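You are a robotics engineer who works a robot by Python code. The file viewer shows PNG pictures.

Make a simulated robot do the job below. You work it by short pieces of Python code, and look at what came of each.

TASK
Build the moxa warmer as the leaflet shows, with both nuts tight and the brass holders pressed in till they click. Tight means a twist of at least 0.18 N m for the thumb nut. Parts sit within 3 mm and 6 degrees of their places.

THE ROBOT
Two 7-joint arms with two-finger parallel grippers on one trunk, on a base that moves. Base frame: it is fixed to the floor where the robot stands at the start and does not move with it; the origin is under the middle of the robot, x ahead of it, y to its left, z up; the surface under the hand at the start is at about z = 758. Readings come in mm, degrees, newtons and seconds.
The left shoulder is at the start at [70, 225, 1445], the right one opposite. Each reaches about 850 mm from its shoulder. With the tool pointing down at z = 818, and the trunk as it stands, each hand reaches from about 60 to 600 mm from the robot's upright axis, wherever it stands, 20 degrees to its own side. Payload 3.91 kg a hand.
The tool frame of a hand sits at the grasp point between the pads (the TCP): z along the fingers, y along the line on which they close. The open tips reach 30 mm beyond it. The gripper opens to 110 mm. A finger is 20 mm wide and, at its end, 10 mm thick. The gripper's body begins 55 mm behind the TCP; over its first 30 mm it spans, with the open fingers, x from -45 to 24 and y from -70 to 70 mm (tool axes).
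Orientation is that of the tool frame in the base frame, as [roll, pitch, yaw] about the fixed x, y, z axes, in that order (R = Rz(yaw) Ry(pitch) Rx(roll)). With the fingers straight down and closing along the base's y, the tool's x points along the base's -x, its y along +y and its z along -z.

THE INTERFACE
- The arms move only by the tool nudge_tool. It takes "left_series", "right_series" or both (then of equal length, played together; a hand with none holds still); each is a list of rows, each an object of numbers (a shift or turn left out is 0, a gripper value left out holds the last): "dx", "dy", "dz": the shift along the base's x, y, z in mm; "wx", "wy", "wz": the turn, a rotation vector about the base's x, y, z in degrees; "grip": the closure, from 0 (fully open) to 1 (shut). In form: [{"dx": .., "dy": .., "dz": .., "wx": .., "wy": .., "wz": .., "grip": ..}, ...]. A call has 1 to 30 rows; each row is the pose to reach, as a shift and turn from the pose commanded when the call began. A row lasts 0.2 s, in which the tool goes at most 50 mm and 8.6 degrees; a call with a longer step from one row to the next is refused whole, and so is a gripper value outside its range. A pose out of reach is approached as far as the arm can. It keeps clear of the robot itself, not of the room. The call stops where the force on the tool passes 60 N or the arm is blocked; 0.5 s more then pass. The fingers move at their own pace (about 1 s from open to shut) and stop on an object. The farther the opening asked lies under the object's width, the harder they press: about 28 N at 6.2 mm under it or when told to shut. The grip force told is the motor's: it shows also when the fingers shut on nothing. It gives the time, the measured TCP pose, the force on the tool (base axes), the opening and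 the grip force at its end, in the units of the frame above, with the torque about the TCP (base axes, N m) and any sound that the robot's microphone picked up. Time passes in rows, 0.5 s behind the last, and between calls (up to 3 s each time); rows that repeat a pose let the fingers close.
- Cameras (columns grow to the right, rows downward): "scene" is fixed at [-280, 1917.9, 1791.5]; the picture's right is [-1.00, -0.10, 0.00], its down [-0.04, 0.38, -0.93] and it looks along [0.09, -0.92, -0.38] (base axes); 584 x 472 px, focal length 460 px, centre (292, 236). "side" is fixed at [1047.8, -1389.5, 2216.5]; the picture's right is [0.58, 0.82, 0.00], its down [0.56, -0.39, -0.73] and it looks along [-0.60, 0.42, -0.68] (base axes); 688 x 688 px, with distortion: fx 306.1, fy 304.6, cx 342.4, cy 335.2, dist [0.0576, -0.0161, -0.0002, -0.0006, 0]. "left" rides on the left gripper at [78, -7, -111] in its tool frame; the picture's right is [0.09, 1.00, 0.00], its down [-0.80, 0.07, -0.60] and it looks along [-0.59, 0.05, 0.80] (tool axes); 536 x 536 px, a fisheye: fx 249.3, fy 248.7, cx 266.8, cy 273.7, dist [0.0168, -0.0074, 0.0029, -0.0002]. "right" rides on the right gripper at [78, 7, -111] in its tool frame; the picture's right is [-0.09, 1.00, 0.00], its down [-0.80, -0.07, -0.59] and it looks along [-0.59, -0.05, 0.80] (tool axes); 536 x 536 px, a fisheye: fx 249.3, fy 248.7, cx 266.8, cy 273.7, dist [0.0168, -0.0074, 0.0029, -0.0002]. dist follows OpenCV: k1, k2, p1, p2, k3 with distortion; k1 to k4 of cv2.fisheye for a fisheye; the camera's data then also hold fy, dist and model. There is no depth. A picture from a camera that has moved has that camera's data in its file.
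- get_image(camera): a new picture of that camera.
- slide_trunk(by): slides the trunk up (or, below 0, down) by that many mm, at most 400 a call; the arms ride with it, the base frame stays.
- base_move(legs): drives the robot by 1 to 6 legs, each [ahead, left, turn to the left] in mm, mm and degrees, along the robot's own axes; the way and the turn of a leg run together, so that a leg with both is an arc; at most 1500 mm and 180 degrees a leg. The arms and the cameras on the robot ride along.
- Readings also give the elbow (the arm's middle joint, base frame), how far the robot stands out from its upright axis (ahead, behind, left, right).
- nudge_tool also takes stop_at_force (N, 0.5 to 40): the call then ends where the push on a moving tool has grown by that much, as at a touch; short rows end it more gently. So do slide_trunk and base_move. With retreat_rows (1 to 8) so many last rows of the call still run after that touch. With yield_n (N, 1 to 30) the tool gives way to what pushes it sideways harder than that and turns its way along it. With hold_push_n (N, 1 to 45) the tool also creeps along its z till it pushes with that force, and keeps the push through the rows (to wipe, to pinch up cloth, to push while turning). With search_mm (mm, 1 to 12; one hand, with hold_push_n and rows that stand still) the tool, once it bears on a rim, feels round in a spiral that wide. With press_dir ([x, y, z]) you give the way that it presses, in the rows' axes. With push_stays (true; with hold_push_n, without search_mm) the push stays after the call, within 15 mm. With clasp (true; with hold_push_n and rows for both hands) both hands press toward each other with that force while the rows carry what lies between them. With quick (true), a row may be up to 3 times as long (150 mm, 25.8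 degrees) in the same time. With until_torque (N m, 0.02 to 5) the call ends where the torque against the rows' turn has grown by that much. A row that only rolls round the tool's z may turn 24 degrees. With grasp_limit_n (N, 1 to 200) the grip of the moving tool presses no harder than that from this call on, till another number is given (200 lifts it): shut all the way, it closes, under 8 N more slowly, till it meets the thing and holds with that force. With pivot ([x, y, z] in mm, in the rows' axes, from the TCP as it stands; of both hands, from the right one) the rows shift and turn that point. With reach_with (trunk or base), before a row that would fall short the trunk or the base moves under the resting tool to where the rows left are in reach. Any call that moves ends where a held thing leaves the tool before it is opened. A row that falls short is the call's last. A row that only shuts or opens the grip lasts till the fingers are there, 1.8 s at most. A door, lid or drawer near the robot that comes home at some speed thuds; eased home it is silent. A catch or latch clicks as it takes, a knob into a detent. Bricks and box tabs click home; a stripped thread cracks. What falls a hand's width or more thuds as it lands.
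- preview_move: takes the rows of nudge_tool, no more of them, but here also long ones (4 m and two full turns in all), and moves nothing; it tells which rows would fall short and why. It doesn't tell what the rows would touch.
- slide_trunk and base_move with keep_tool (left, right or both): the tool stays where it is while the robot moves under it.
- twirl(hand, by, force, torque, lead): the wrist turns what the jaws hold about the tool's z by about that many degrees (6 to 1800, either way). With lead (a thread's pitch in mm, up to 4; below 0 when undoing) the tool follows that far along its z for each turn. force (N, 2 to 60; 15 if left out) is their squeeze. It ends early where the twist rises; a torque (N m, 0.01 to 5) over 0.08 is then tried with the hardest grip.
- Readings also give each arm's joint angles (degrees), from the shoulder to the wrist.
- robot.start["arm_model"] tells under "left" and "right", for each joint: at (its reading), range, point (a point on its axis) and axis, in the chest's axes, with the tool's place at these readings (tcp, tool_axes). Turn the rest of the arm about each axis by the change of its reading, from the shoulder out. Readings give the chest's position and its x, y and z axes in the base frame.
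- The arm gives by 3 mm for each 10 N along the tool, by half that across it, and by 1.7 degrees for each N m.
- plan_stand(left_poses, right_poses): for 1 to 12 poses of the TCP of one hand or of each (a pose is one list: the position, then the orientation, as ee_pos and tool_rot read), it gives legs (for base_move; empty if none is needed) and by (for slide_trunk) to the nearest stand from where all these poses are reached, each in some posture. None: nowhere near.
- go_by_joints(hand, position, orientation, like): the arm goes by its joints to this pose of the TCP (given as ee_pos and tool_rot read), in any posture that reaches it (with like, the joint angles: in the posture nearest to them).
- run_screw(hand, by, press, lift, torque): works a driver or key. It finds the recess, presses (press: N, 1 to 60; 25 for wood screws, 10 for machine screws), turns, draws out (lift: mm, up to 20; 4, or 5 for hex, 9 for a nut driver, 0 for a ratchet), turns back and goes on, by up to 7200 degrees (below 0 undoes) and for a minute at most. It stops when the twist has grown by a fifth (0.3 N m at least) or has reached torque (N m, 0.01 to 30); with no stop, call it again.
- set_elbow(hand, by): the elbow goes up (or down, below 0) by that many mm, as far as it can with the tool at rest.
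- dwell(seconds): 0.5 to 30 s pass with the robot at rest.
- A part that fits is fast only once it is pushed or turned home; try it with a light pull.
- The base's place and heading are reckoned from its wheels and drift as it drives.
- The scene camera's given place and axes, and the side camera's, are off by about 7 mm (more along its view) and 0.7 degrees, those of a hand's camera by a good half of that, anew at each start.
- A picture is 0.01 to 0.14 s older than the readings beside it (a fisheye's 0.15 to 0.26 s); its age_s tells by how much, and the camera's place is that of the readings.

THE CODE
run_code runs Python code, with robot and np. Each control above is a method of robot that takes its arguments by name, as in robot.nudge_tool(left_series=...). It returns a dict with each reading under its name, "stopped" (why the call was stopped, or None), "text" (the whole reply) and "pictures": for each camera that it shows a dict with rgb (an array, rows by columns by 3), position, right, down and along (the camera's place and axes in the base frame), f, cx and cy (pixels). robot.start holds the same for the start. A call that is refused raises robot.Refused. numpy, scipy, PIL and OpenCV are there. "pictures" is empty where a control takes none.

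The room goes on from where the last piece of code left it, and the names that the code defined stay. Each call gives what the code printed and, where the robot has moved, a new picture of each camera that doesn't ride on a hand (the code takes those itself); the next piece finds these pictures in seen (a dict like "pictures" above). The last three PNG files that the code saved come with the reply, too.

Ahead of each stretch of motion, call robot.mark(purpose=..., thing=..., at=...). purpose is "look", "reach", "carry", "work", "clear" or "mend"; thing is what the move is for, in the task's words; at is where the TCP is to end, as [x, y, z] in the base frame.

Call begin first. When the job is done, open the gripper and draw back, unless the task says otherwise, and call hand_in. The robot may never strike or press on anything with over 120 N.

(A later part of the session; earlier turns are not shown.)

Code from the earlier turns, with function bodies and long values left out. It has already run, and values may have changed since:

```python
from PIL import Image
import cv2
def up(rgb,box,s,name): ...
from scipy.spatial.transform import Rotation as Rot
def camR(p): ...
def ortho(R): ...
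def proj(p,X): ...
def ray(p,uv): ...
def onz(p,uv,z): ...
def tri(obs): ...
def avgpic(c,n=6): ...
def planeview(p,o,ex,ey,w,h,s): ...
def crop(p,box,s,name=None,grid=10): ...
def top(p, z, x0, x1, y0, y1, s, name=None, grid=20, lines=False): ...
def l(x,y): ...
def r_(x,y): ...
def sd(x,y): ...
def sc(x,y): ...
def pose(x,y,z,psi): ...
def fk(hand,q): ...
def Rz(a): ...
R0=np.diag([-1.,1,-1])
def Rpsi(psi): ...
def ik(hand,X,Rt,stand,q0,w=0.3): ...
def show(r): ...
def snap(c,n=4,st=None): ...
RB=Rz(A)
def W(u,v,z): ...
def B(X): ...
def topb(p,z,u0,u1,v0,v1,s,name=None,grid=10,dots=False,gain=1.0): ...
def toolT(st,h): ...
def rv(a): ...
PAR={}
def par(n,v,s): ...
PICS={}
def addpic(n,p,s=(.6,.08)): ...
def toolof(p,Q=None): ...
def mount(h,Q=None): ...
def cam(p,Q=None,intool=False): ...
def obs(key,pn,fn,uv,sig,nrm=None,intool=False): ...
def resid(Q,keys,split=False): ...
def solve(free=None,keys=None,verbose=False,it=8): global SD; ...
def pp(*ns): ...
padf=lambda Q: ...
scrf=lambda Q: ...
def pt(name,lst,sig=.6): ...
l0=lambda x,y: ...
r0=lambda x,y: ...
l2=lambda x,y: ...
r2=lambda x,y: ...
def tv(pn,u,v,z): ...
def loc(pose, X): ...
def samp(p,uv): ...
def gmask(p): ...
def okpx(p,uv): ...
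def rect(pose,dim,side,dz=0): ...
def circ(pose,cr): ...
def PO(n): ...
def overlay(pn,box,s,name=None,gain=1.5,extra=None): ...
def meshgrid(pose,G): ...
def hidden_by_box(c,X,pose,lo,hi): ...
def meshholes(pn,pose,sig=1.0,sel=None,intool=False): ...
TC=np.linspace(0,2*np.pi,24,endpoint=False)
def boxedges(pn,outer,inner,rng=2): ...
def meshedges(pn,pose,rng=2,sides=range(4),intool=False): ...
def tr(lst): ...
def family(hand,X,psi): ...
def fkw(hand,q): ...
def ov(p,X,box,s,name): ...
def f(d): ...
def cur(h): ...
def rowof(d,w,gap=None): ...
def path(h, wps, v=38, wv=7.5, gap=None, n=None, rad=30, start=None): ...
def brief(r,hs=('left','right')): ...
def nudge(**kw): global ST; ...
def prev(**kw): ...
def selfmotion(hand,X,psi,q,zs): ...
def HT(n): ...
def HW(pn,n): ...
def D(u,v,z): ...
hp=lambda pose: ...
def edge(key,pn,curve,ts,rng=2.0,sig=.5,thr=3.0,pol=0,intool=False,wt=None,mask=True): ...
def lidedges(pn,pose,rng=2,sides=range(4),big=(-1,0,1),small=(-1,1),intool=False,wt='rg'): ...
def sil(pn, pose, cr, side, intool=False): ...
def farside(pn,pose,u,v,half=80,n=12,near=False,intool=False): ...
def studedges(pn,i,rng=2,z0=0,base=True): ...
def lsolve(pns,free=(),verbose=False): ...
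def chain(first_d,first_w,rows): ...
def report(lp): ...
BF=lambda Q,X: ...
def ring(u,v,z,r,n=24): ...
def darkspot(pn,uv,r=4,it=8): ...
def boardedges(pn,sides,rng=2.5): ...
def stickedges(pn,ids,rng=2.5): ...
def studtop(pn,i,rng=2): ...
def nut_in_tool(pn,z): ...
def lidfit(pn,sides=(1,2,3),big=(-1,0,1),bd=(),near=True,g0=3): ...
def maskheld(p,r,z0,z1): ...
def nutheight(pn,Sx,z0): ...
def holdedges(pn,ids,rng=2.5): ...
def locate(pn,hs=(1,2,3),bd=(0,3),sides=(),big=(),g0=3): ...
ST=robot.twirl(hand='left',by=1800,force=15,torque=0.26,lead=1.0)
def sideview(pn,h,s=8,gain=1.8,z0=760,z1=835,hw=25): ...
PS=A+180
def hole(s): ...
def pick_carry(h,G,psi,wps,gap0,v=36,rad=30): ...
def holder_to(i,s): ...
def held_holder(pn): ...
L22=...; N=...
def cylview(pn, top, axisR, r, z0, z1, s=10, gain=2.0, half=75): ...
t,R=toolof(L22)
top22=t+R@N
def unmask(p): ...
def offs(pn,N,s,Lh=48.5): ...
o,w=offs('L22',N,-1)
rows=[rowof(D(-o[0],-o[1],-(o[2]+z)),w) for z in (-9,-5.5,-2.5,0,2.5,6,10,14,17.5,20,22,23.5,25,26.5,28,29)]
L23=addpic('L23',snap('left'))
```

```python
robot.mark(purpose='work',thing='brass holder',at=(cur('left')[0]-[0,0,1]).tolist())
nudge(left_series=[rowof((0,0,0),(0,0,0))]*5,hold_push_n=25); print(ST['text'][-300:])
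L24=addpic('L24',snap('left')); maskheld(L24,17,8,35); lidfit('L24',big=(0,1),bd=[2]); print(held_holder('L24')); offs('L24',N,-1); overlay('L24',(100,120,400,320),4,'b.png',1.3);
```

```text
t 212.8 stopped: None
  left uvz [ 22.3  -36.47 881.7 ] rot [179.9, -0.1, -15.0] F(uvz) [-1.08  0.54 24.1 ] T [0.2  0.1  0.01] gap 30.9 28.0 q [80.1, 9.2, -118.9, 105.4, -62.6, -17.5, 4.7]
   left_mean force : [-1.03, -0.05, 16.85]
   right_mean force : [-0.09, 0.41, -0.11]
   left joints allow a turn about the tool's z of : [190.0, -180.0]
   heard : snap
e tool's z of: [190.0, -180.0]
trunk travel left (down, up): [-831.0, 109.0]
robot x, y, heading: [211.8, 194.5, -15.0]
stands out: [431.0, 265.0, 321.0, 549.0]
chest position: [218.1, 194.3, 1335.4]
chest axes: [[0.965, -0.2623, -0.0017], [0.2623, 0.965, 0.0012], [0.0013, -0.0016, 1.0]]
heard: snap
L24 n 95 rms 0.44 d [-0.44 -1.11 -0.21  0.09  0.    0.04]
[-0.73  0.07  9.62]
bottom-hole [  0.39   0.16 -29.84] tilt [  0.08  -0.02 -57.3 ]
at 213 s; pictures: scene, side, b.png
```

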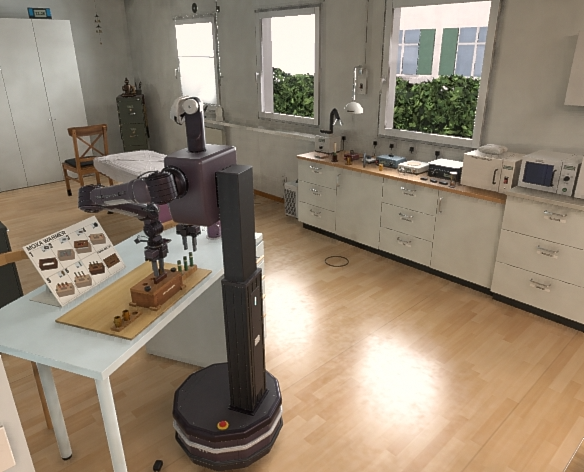

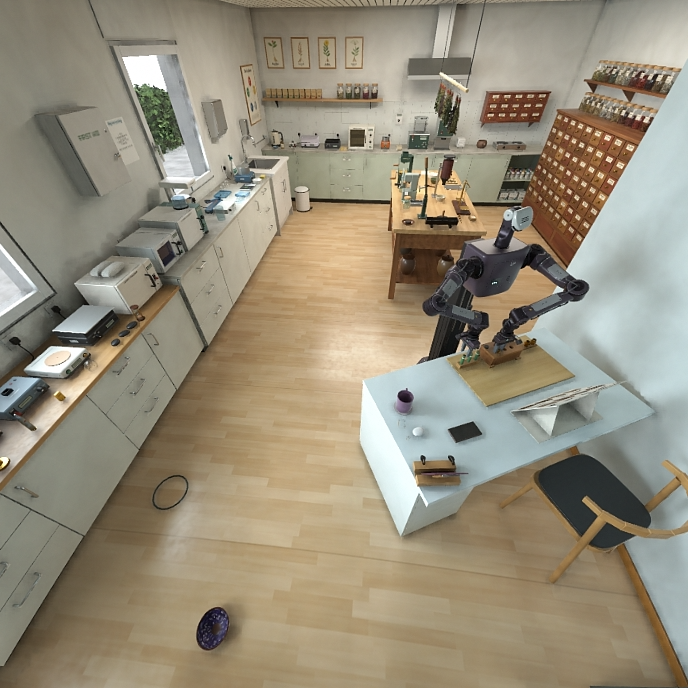

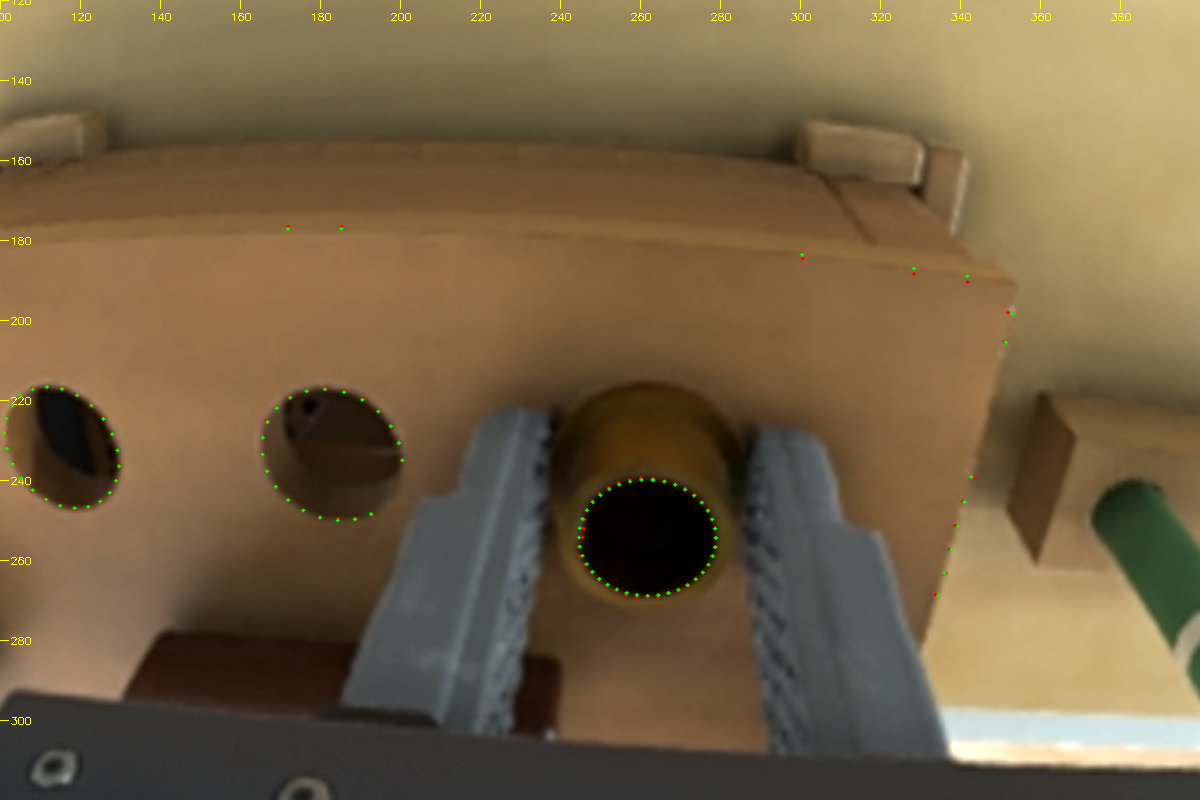

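```python
nudge(left_series=[rowof((0,0,1.0),(0,0,0))]*3)
```

```text
t 213.5 stopped: None
  left uvz [ 22.3  -36.47 881.7 ] rot [179.9, -0.1, -15.0] F(uvz) [-1.84 -0.08 24.  ] T [0.18 0.08 0.04] gap 30.9 28.2 q [80.1, 9.2, -118.9, 105.5, -62.6, -17.5, 4.7]
   left_mean force : [-1.4, 1.51, 23.52]
   right_mean force : [-0.21, 0.23, -0.17]
   left joints allow a turn about the tool's z of : [190.0, -180.0]
at 214 s; pictures: scene, side
```

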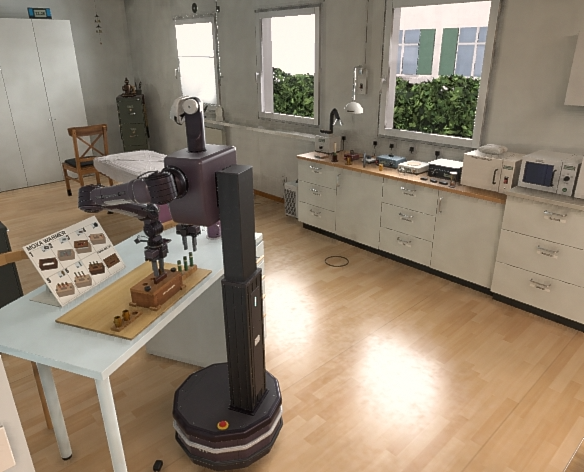

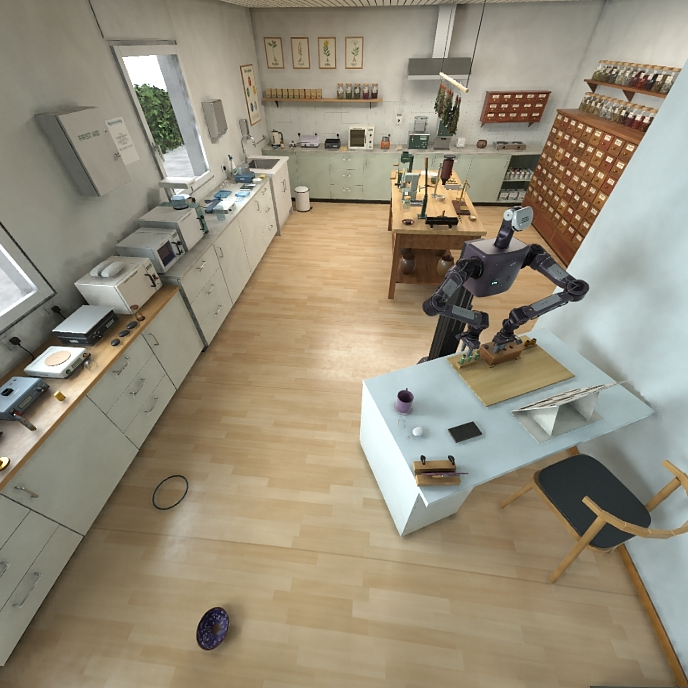

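```python
nudge(left_series=[rowof((0,0,z),(0,0,0)) for z in(3.5,6.5,8.2)])
L25=addpic('L25',snap('left')); maskheld(L25,17,8,35); lidfit('L25',big=(0,1),bd=[2]); N25=held_holder('L25'); print(N25); offs('L25',N25,-1);
```

```text
t 214.5 stopped: None
  left uvz [ 22.46 -35.91 882.  ] rot [179.7, -0.1, -15.1] F(uvz) [-0.86 -0.65 -0.8 ] T [-0.07  0.02  0.01] gap 30.9 27.8 q [80.2, 9.6, -118.9, 106.1, -62.5, -17.9, 4.8]
   left joints allow a turn about the tool's z of : [190.0, -180.0]
   heard : pop
L25 n 101 rms 0.50 d [-0.94 -1.32 -0.59  0.24 -0.01  0.  ]
[-0.79  0.08  9.68]
bottom-hole [ -0.71   0.18 -29.73] tilt [  0.04  -0.07 -57.3 ]
at 214 s; pictures: scene, side
```

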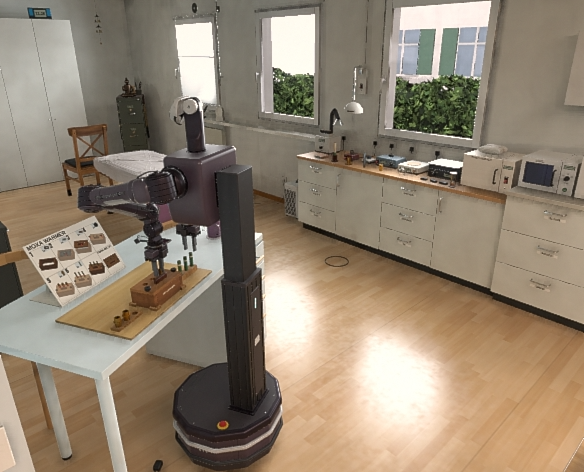

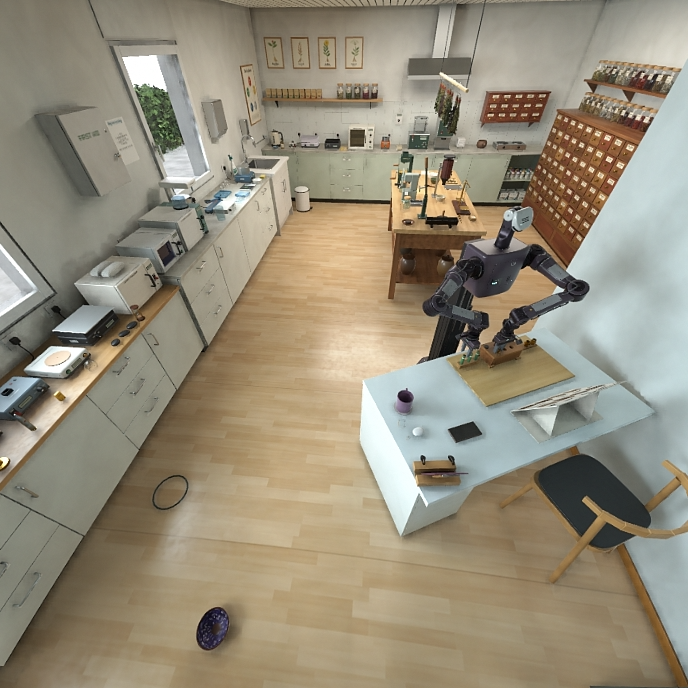

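```python
robot.mark(purpose='mend',thing='brass holder',at=(cur('left')[0]+[0,0,33]).tolist())
nudge(left_series=[rowof((0,0,z),(0,0,0)) for z in(.7,1.4,2.2,3.2,5,9,14,19,24,29,32,33)],stop_at_force=3)
L26=addpic('L26',snap('left')); maskheld(L26,16.5,8,31); maskheld(L26,13,31,59); lidfit('L26',big=(0,1),bd=[2]); N26=held_holder('L26'); print(N26); offs('L26',N26,-1); overlay('L26',(100,120,400,320),4,'b.png',1.3);
```

```text
t 215.9 stopped: stopped in row 5 (left hand): the force on the tool changed by as much as was asked; the commanded pose now lies on the row's line, as far along as the tool got
  left uvz [ 22.07 -36.01 885.3 ] rot [179.6, -0.2, -15.1] F(uvz) [-0.11 -2.31 -1.3 ] T [-0.08 -0.01 -0.02] gap 30.9 28.0 q [80.4, 9.8, -118.7, 106.6, -62.7, -17.9, 5.1]
   left joints allow a turn about the tool's z of : [190.0, -170.0]
   stopped in row 5 (left hand) : the force on the tool changed by as much as was asked; the commanded pose now lies on the row's line, as far along as the tool got
L26 n 102 rms 0.44 d [-0.31 -0.73 -1.08  0.07  0.02  0.02]
[-0.65 -0.03  9.48]
bottom-hole [ -0.39   0.64 -26.72] tilt [  0.16  -0.34 -57.3 ]
at 216 s; pictures: scene, side, b.png
```

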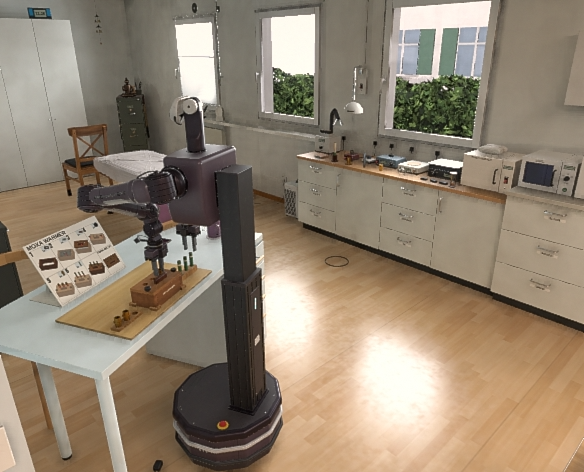

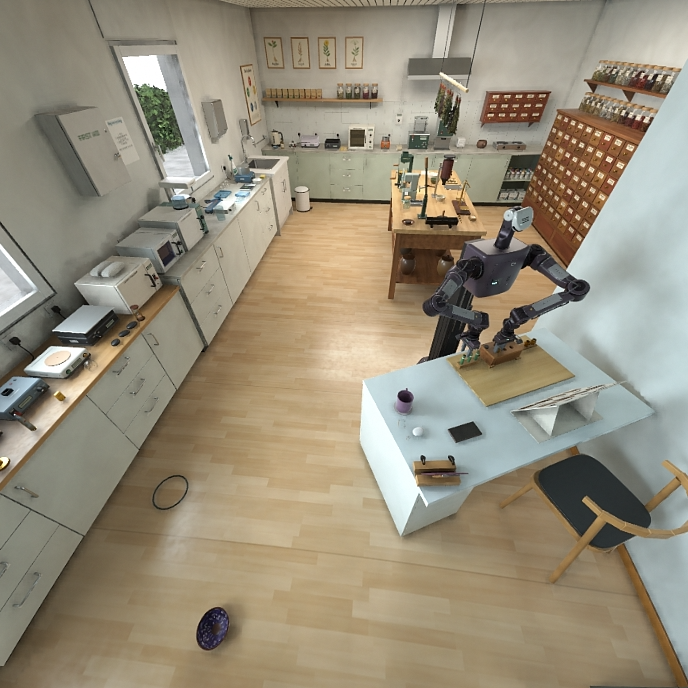

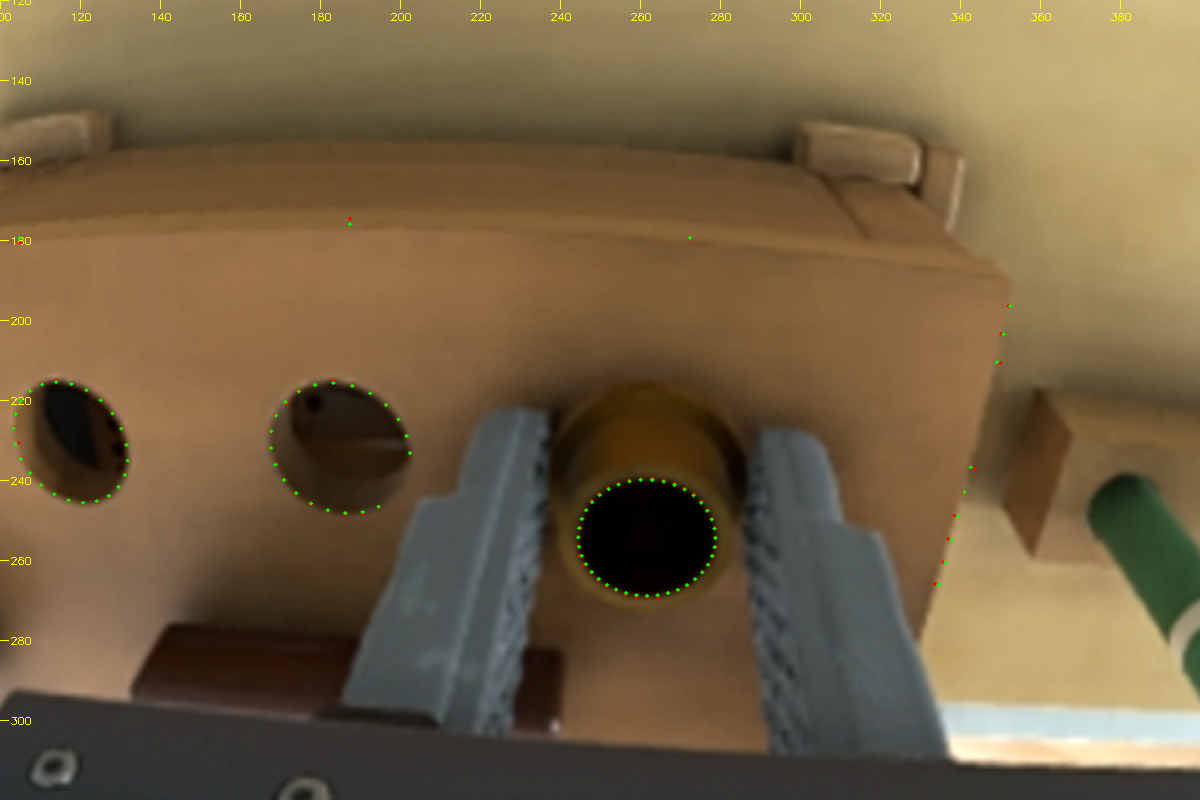

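```python
o,w=offs('L26',N26,-1,Lh=28); print(o,w)
nudge(left_series=[rowof(D(.3,-.8,z),w) for z in(2,7,14,21,27,30)])
L27=addpic('L27',snap('left')); maskheld(L27,16.5,8,31); maskheld(L27,13,31,59); holdedges('L27',[2,3],3); lidfit('L27',bd=[2,3]); holdedges('L27',[2,3],2); lsolve('L27'); N27=held_holder('L27'); print(N27); o,w=offs('L27',N27,-1); print(o,w); overlay('L27',(200,180,325,290),8,'b.png',1.3)
t,R=toolof(L27); Image.fromarray(np.hstack([cylview('L22',top22,toolof(L22)[1],11.8,-10,60),cylview('L27',t+R@N27,R,11.8,-10,60)])).save('a.png')
```

```text
bottom-hole [-0.44  0.76 -6.22] tilt [  0.16  -0.34 -57.3 ]
[-0.55  0.98 -6.21] [0.37 0.07 0.  ]
t 217.6 stopped: None
  left uvz [ 21.3  -37.36 913.5 ] rot [-179.8, 0.0, -15.0] F(uvz) [ 0.45  0.64 -0.7 ] T [ 0.03 -0.    0.01] gap 30.9 28.2 q [83.3, 10.2, -115.6, 109.8, -66.7, -15.3, 8.3]
   left joints allow a turn about the tool's z of : [200.0, -170.0]
L27 n 178 rms 0.35 d [ 1.21 -0.68  0.23  0.13 -0.01 -0.01]
[-0.78  0.07  9.7 ]
bottom-hole [-0.01  0.31  2.57] tilt [ -0.02   0.33 -57.3 ]
[ 0.01 -0.03  2.57] [-0.33  0.07  0.  ]
at 218 s; pictures: scene, side, b.png, a.png
```

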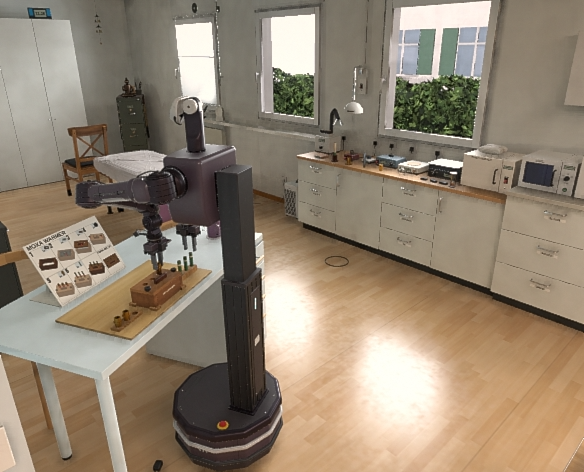

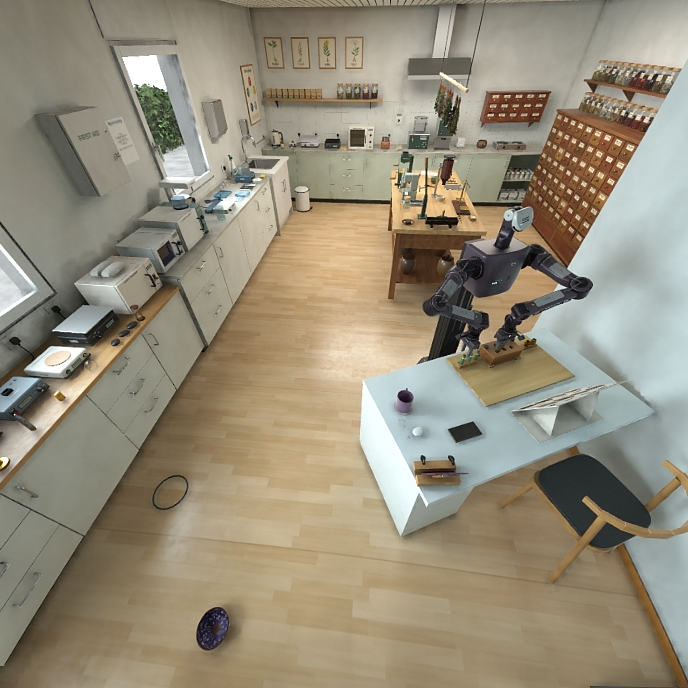

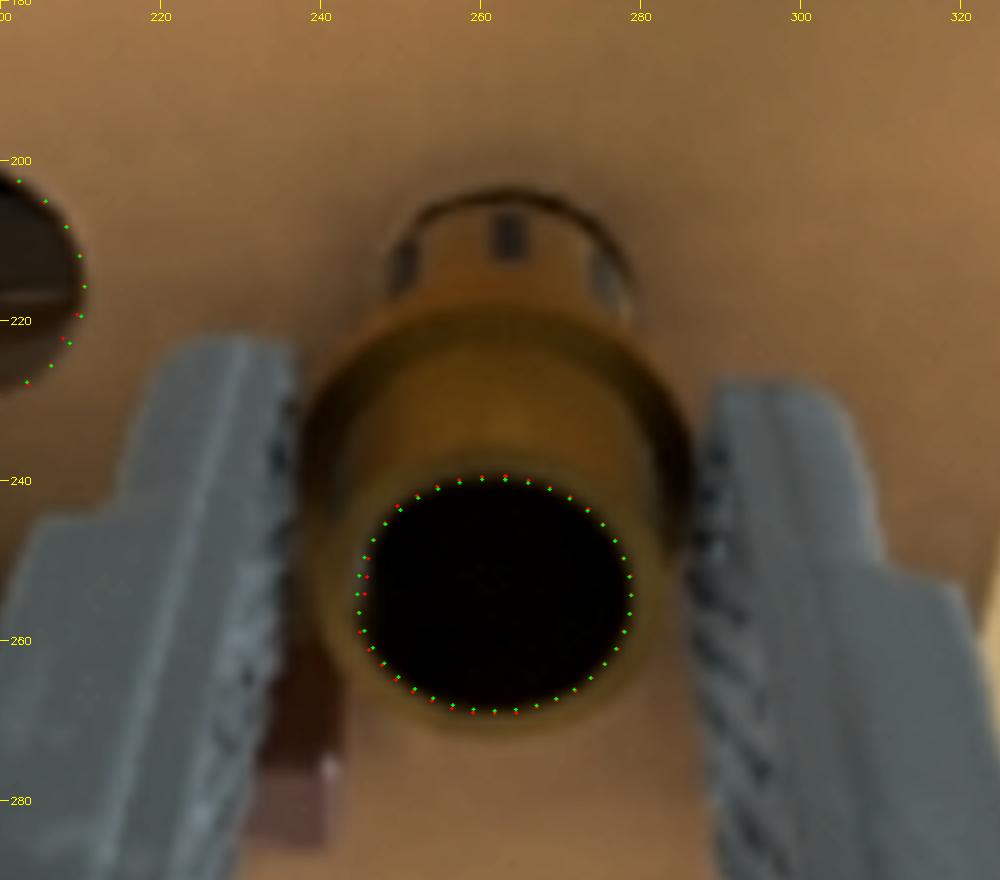

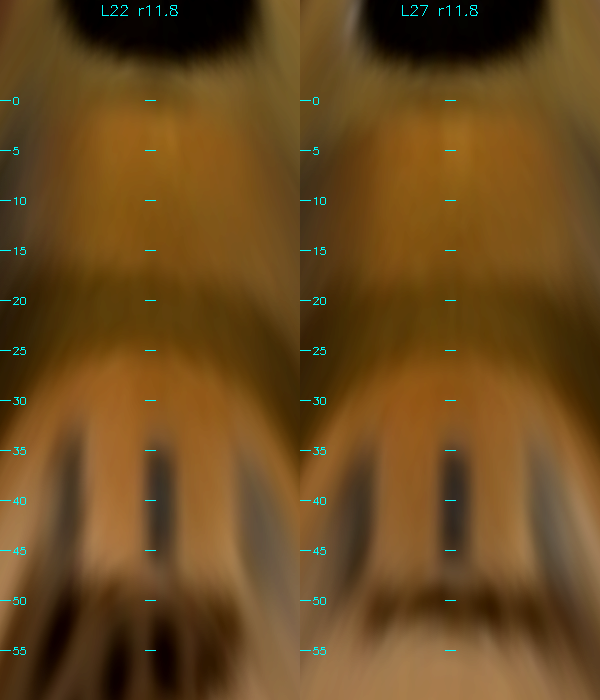

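```python
robot.mark(purpose='work',thing='brass holder',at=(cur('left')[0]-[0,0,32.3]).tolist())
nudge(left_series=[rowof(D(0,-.1,-z),w*.5) for z in(2,4.5,9,14,19,23,26,28.5)],stop_at_force=6)
if ST['stopped'] is None:
    nudge(left_series=[rowof((0,0,0),(0,0,0))]*8,hold_push_n=30)
L28=addpic('L28',snap('left')); maskheld(L28,17,8,35); lidfit('L28',big=(0,1),bd=[2]); N28=held_holder('L28'); print(N28); offs('L28',N28,-1);
```

```text
t 219.5 stopped: None
  left uvz [ 21.9 -37.3 885.3] rot [179.8, 0.1, -15.0] F(uvz) [-1.63  0.29  0.3 ] T [-0.02  0.06  0.02] gap 30.9 27.7 q [80.1, 9.8, -118.1, 106.1, -63.2, -17.5, 4.8]
   left joints allow a turn about the tool's z of : [190.0, -170.0]
t 221.3 stopped: None
  left uvz [ 22.47 -36.74 882.6 ] rot [180.0, 0.0, -15.0] F(uvz) [-4.04  3.89 30.4 ] T [0.31 0.11 0.01] gap 30.9 28.0 q [79.5, 9.3, -118.3, 105.0, -63.2, -17.5, 4.3]
   left_mean force : [-2.27, 3.73, 23.59]
   right_mean force : [0.1, 0.06, 0.02]
   left joints allow a turn about the tool's z of : [190.0, -180.0]
L28 n 101 rms 0.42 d [-0.32 -0.93 -1.09  0.14  0.01  0.01]
[-0.71  0.01  9.44]
bottom-hole [ -0.21   0.16 -29.38] tilt [ -0.04   0.13 -57.3 ]
at 221 s; pictures: scene, side
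```

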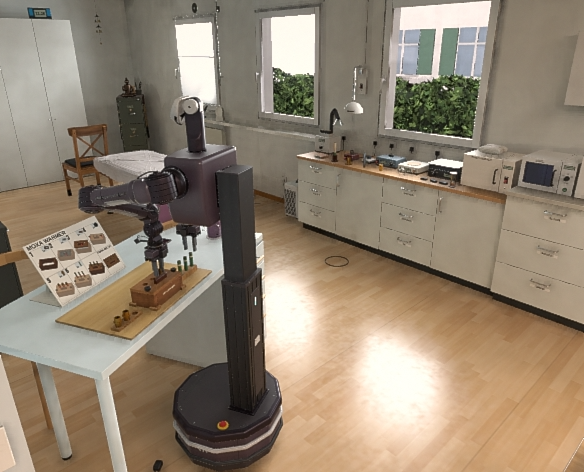

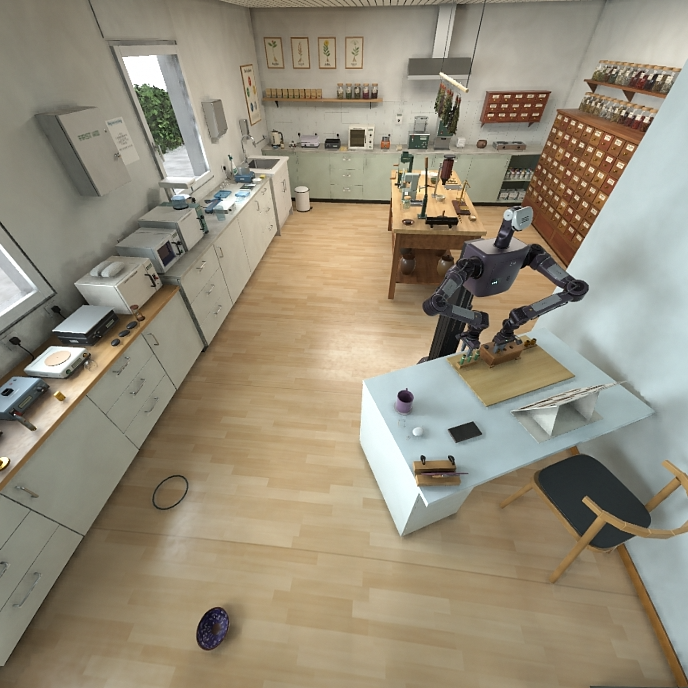

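```python
print(ST['text'][-200:])
nudge(left_series=[rowof((0,0,z),(0,0,0)) for z in(1.5,3,4.5,5.7,6.7,7.5,8.0)])
L29=addpic('L29',snap('left')); maskheld(L29,17,8,35); lidfit('L29',big=(0,1),bd=[2]); N29=held_holder('L29'); print(N29); offs('L29',N29,-1)
Image.fromarray(np.clip(np.vstack([np.hstack([crop(p,(160,195,310,285),4) for p in ps]) for ps in((L23,L24),(L25,L26),(L28,L29))])*1.6,0,255).astype(np.uint8)).save('a.png')
```

```text
, heading: [211.8, 194.5, -15.0]
stands out: [429.0, 265.0, 322.0, 548.0]
chest position: [216.7, 195.5, 1335.5]
chest axes: [[0.965, -0.2624, -0.001], [0.2624, 0.965, 0.0007], [0.0007, -0.0009, 1.0]]
t 222.8 stopped: None
  left uvz [ 22.47 -36.74 882.7 ] rot [179.9, 0.0, -15.0] F(uvz) [-3.35  0.14  5.1 ] T [0.15 0.05 0.04] gap 30.9 28.0 q [79.6, 9.4, -118.3, 105.4, -63.2, -17.7, 4.5]
   left joints allow a turn about the tool's z of : [190.0, -180.0]
L29 n 96 rms 0.44 d [-0.45 -0.81 -1.24  0.2  -0.01  0.  ]
[-0.74  0.01  9.47]
bottom-hole [ -0.4    0.2  -29.47] tilt [ -0.04   0.09 -57.3 ]
at 223 s; pictures: scene, side, a.png
```

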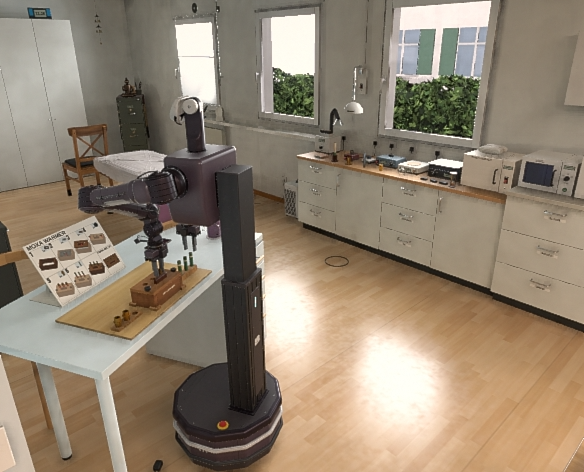

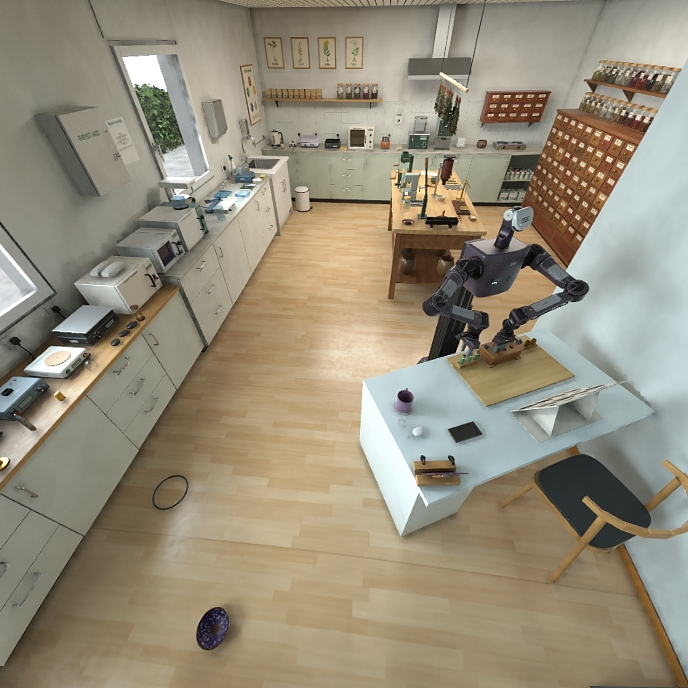

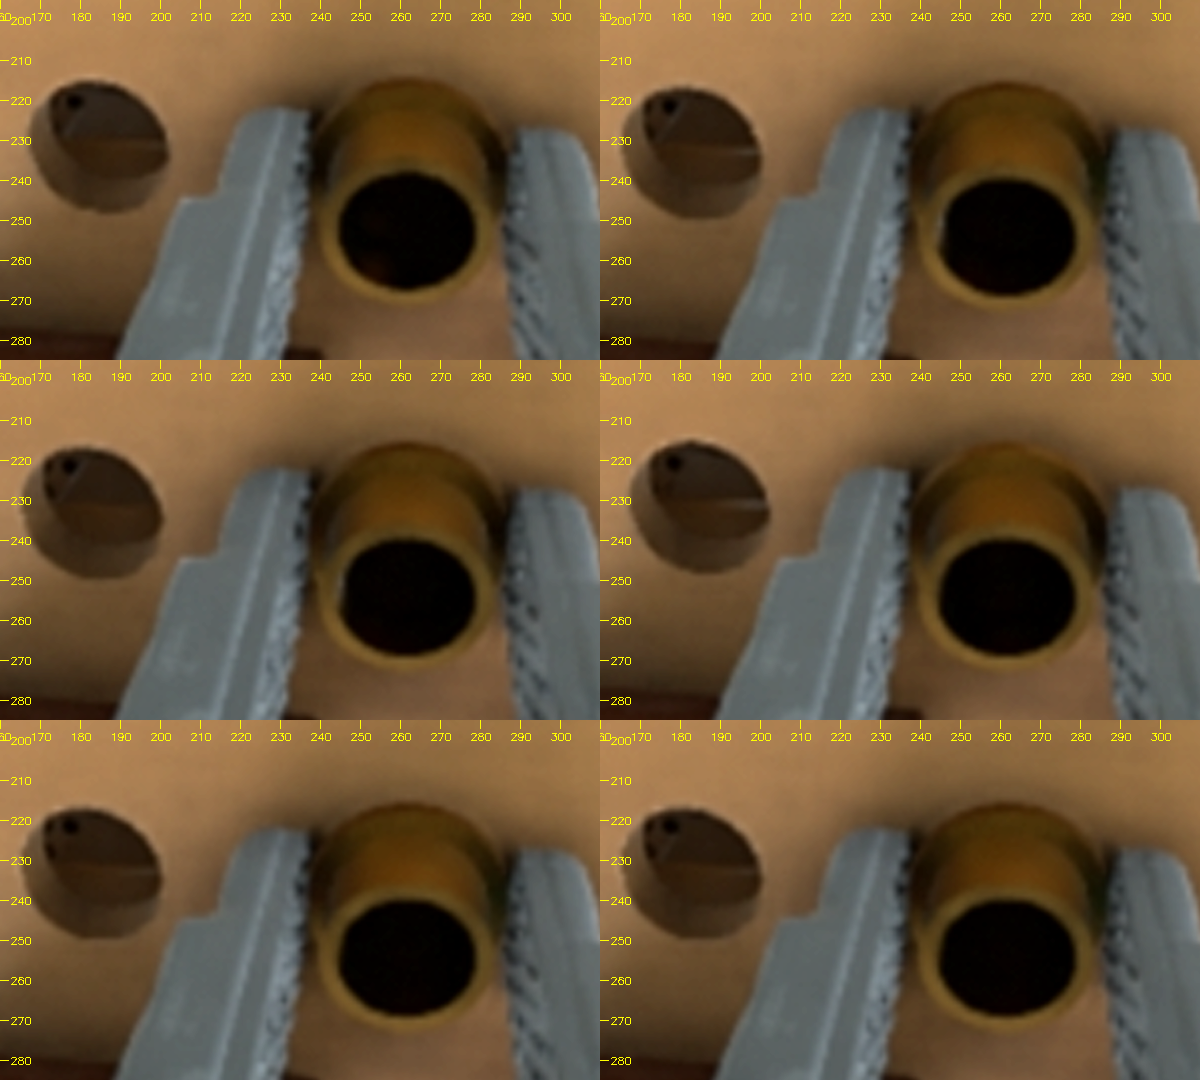

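```python
nudge(left_series=[rowof(D(-.4,0,z),(0,0,0)) for z in(.8,1.5,2.0,2.5,2.5,2.5)])
L30=addpic('L30',snap('left')); maskheld(L30,17,8,35); lidfit('L30',big=(0,1),bd=[2]); N30=held_holder('L30'); print(N30); offs('L30',N30,-1);
```

```text
t 224.1 stopped: None
  left uvz [ 21.9  -35.75 883.3 ] rot [179.7, 0.0, -15.0] F(uvz) [-0.08  0.7   1.3 ] T [ 0.   -0.01  0.  ] gap 30.9 28.4 q [79.6, 9.7, -118.2, 105.9, -63.1, -18.1, 4.6]
   left_mean force : [-0.13, -0.26, 0.69]
   right_mean force : [-0.42, -0.21, -0.1]
   left joints allow a turn about the tool's z of : [190.0, -180.0]
L30 n 98 rms 0.47 d [-0.19 -1.35 -1.57  0.14 -0.01  0.03]
[-0.74  0.02  9.44]
bottom-hole [ -0.57   0.46 -29.16] tilt [ -0.03  -0.16 -57.3 ]
at 224 s; pictures: scene, side
```

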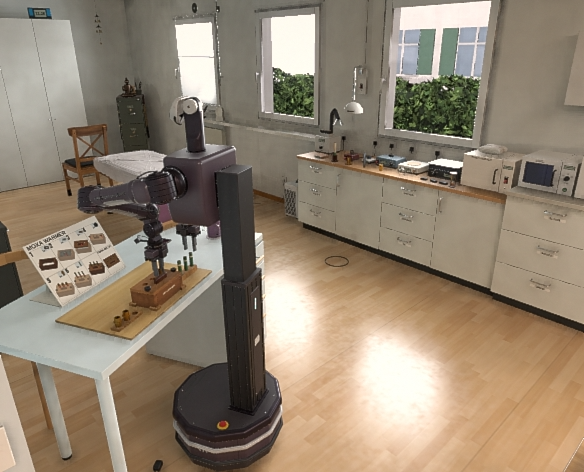

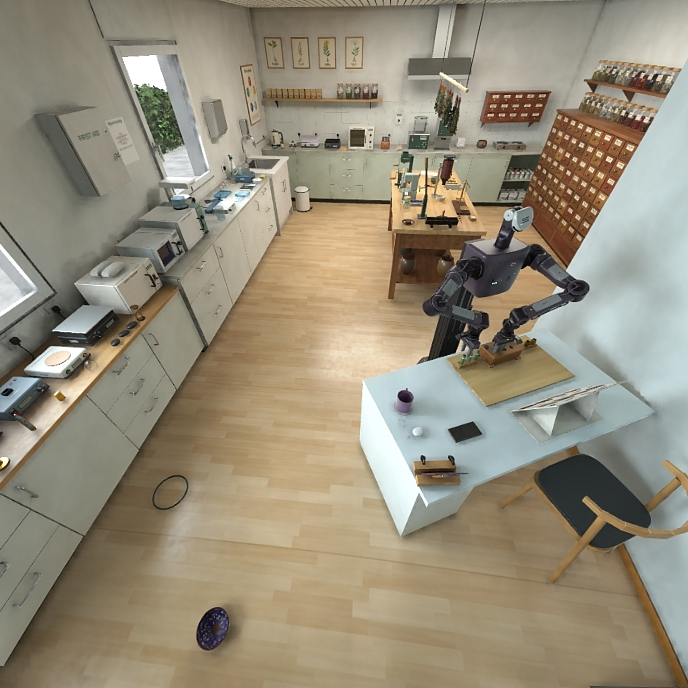

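```python
nudge(left_series=[rowof(D(0,0,z),(0,0,0)) for z in(.5,1,1.5,2,2.5,3,3.5,4)],stop_at_force=3)
L31=addpic('L31',snap('left')); maskheld(L31,17,8,35); lidfit('L31',big=(0,1),bd=[2]); N31=held_holder('L31'); print(N31); offs('L31',N31,-1);
```

```text
t 226.2 stopped: None
  left uvz [ 23.07 -36.26 885.7 ] rot [179.7, 0.0, -15.0] F(uvz) [ 0.53 -1.2  -0.7 ] T [-0.02  0.    0.02] gap 30.9 27.9 q [80.0, 9.9, -117.9, 106.4, -63.5, -17.8, 4.9]
   left joints allow a turn about the tool's z of : [200.0, -170.0]
L31 n 102 rms 0.45 d [-1.11 -0.81 -0.36  0.12  0.01 -0.  ]
[-0.74  0.03  9.45]
bottom-hole [ -0.43   0.18 -25.56] tilt [ -0.04  -0.19 -57.3 ]
at 226 s; pictures: scene, side
```

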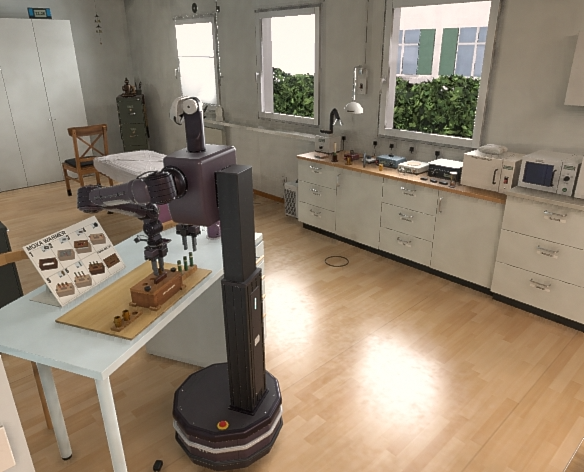

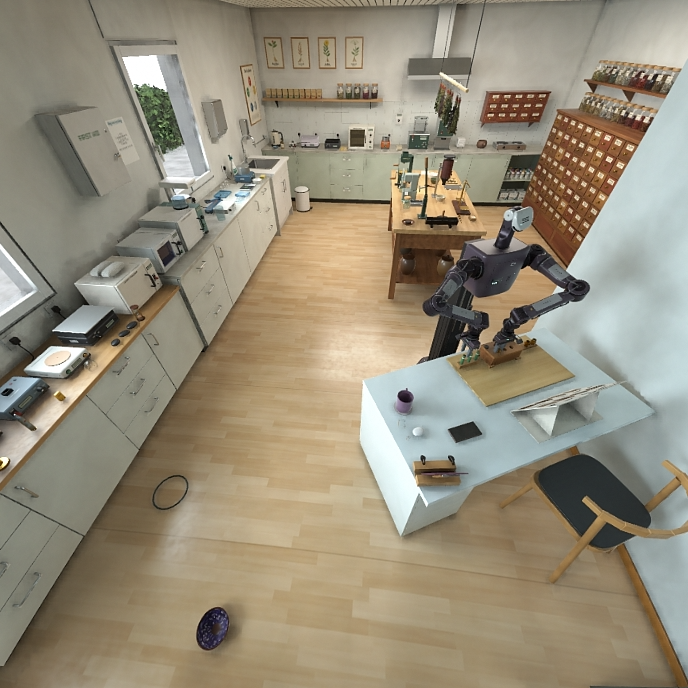

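```python
robot.mark(purpose='mend',thing='brass holder',at=(cur('left')[0]+[0,0,50]).tolist())
nudge(left_series=[rowof(D(.3,-.2,z),(0,0,0)) for z in(4,12,22,32,42,48,50)])
def hover_holder(pn,s,hs,big=(-1,0,1),bd=(2,3)):
    p=addpic(pn,snap('left')); maskheld(p,16.5,8,33); maskheld(p,13,31,62); holdedges(pn,hs,3); lidfit(pn,bd=bd,big=big); holdedges(pn,hs,2); lsolve(pn)
    N=held_holder(pn); print(N); o,w=offs(pn,N,s); print(o,w); return N,o,w
N32,o,w=hover_holder('L32',-1,[2,3]); overlay('L32',(200,160,325,290),7,'b.png',1.3)
crop(avgpic('scene'),(125,235,195,305),13,'a.png'); crop(avgpic('side'),(470,315,530,375),13,'c.png');
```

```text
t 228.0 stopped: None
  left uvz [ 22.67 -36.68 935.8 ] rot [179.7, 0.0, -15.0] F(uvz) [ 0.04  0.63 -0.3 ] T [ 0.01 -0.02  0.02] gap 30.9 28.0 q [84.8, 11.5, -112.9, 112.6, -69.2, -14.0, 9.8]
   left joints allow a turn about the tool's z of : [200.0, -160.0]
L32 n 212 rms 0.34 d [-0.61 -1.09 -1.51  0.15  0.   -0.03]
[-0.77  0.    9.5 ]
bottom-hole [-0.31 -0.3  23.34] tilt [ -0.04  -0.15 -57.3 ]
[-0.28 -0.14 23.34] [ 0.14 -0.07  0.  ]
at 228 s; pictures: scene, side, b.png, a.png, c.png
```

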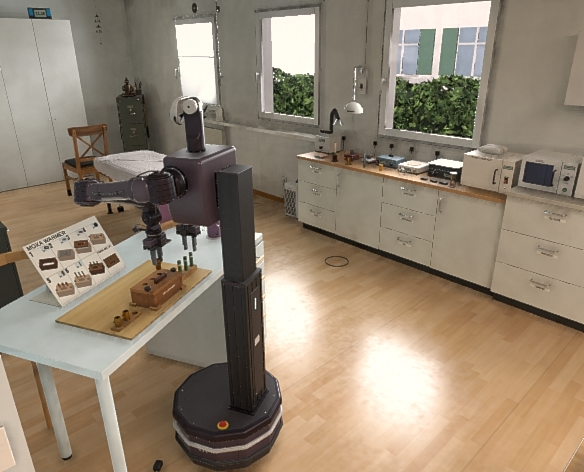

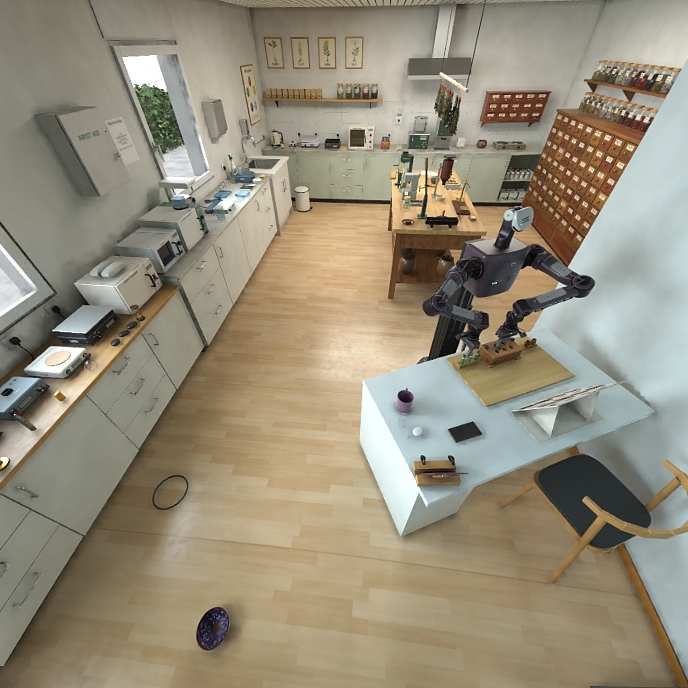

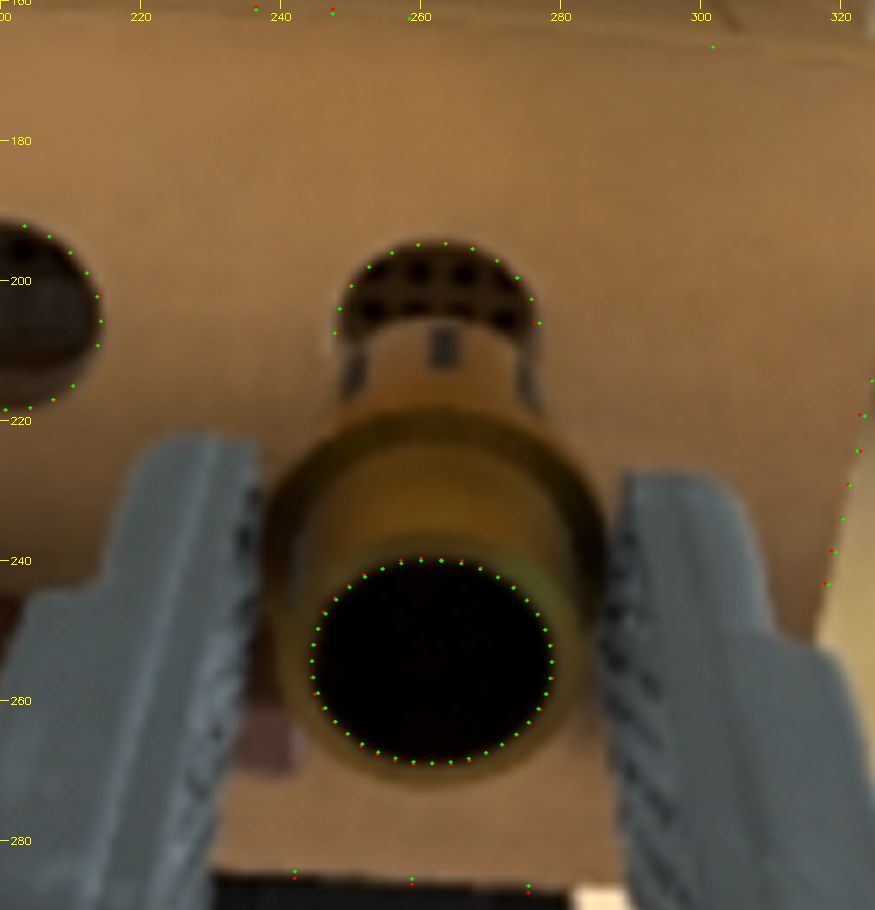

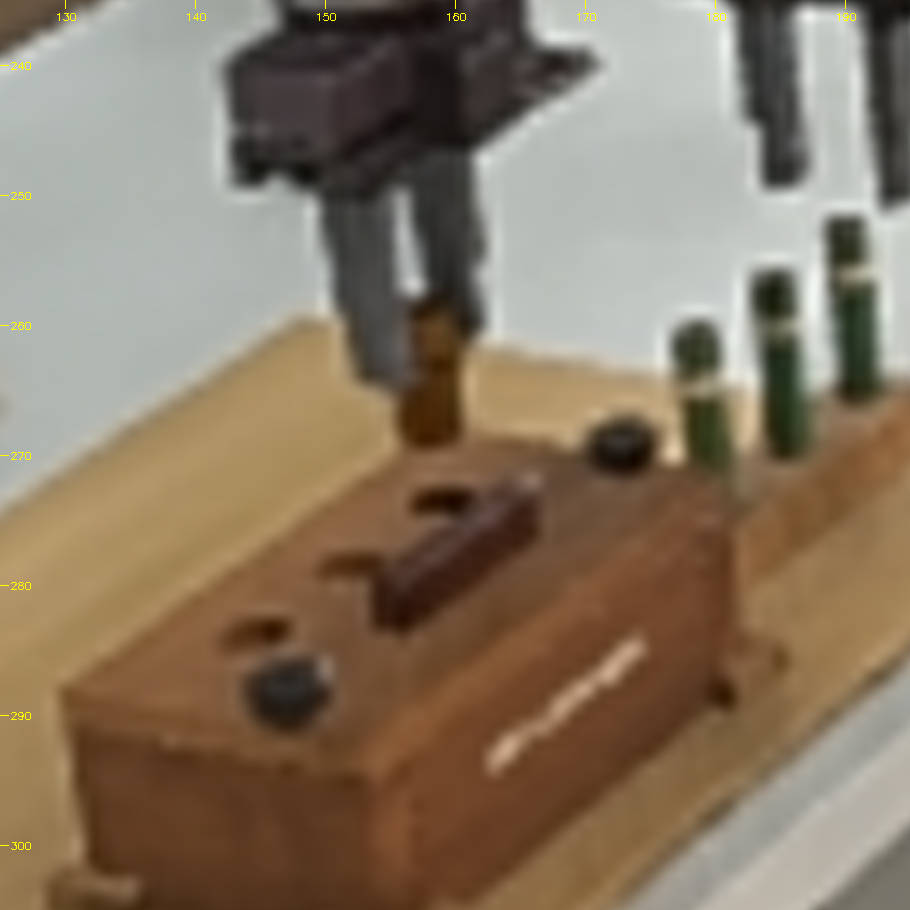

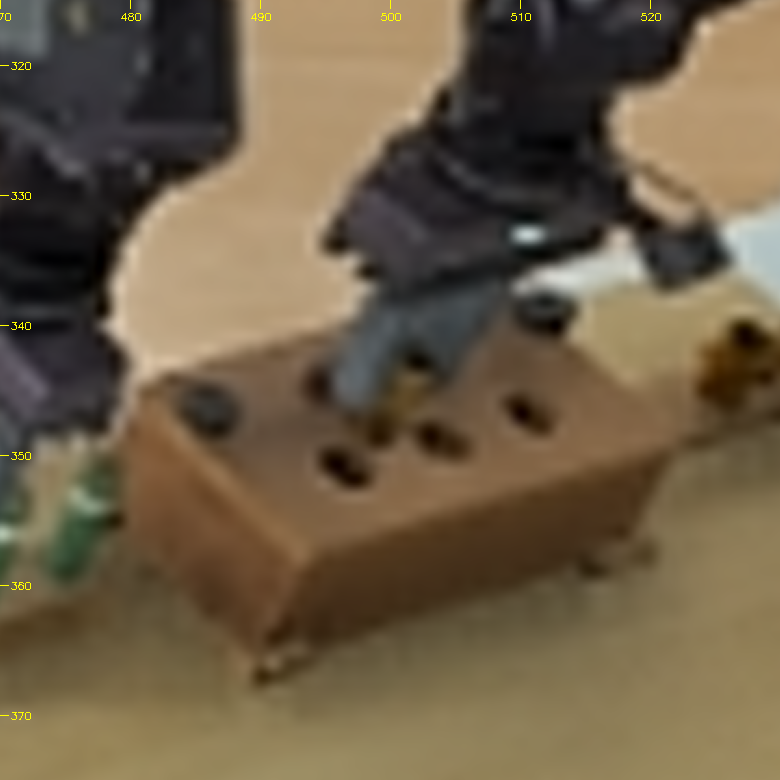

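```python
def check_holder(pn,s,big,hs=()):
    p=addpic(pn,snap('left')); maskheld(p,17,8,35); holdedges(pn,hs,3); lidfit(pn,big=big,bd=[2,3]); N=held_holder(pn); print(N); return offs(pn,N,s)
robot.mark(purpose='work',thing='brass holder',at=(cur('left')[0]-[0,0,o[2]+29.5]).tolist())
rows=[rowof(D(-o[0]-.2,-o[1]-.2,-(o[2]+z)),w) for z in (-19,-14,-9,-5,-2,1,5,10,15,19.5,22.5,24.5,26,27,28,29,30,31)]
nudge(left_series=rows,stop_at_force=4)
check_holder('L33',-1,(0,1));
```

```text
t 232.1 stopped: None
  left uvz [ 22.31 -36.88 881.2 ] rot [180.0, 0.1, -15.0] F(uvz) [-1.87 -1.12  1.7 ] T [0.06 0.03 0.02] gap 30.9 28.1 q [78.9, 9.9, -117.6, 105.4, -63.8, -18.2, 4.1]
   left joints allow a turn about the tool's z of : [190.0, -180.0]
L33 n 109 rms 0.44 d [-0.28 -0.61  0.3  -0.06  0.02 -0.02]
[-0.72  0.04  9.48]
bottom-hole [ -0.5    0.1  -29.43] tilt [ -0.11  -0.06 -57.3 ]
at 232 s; pictures: scene, side
```

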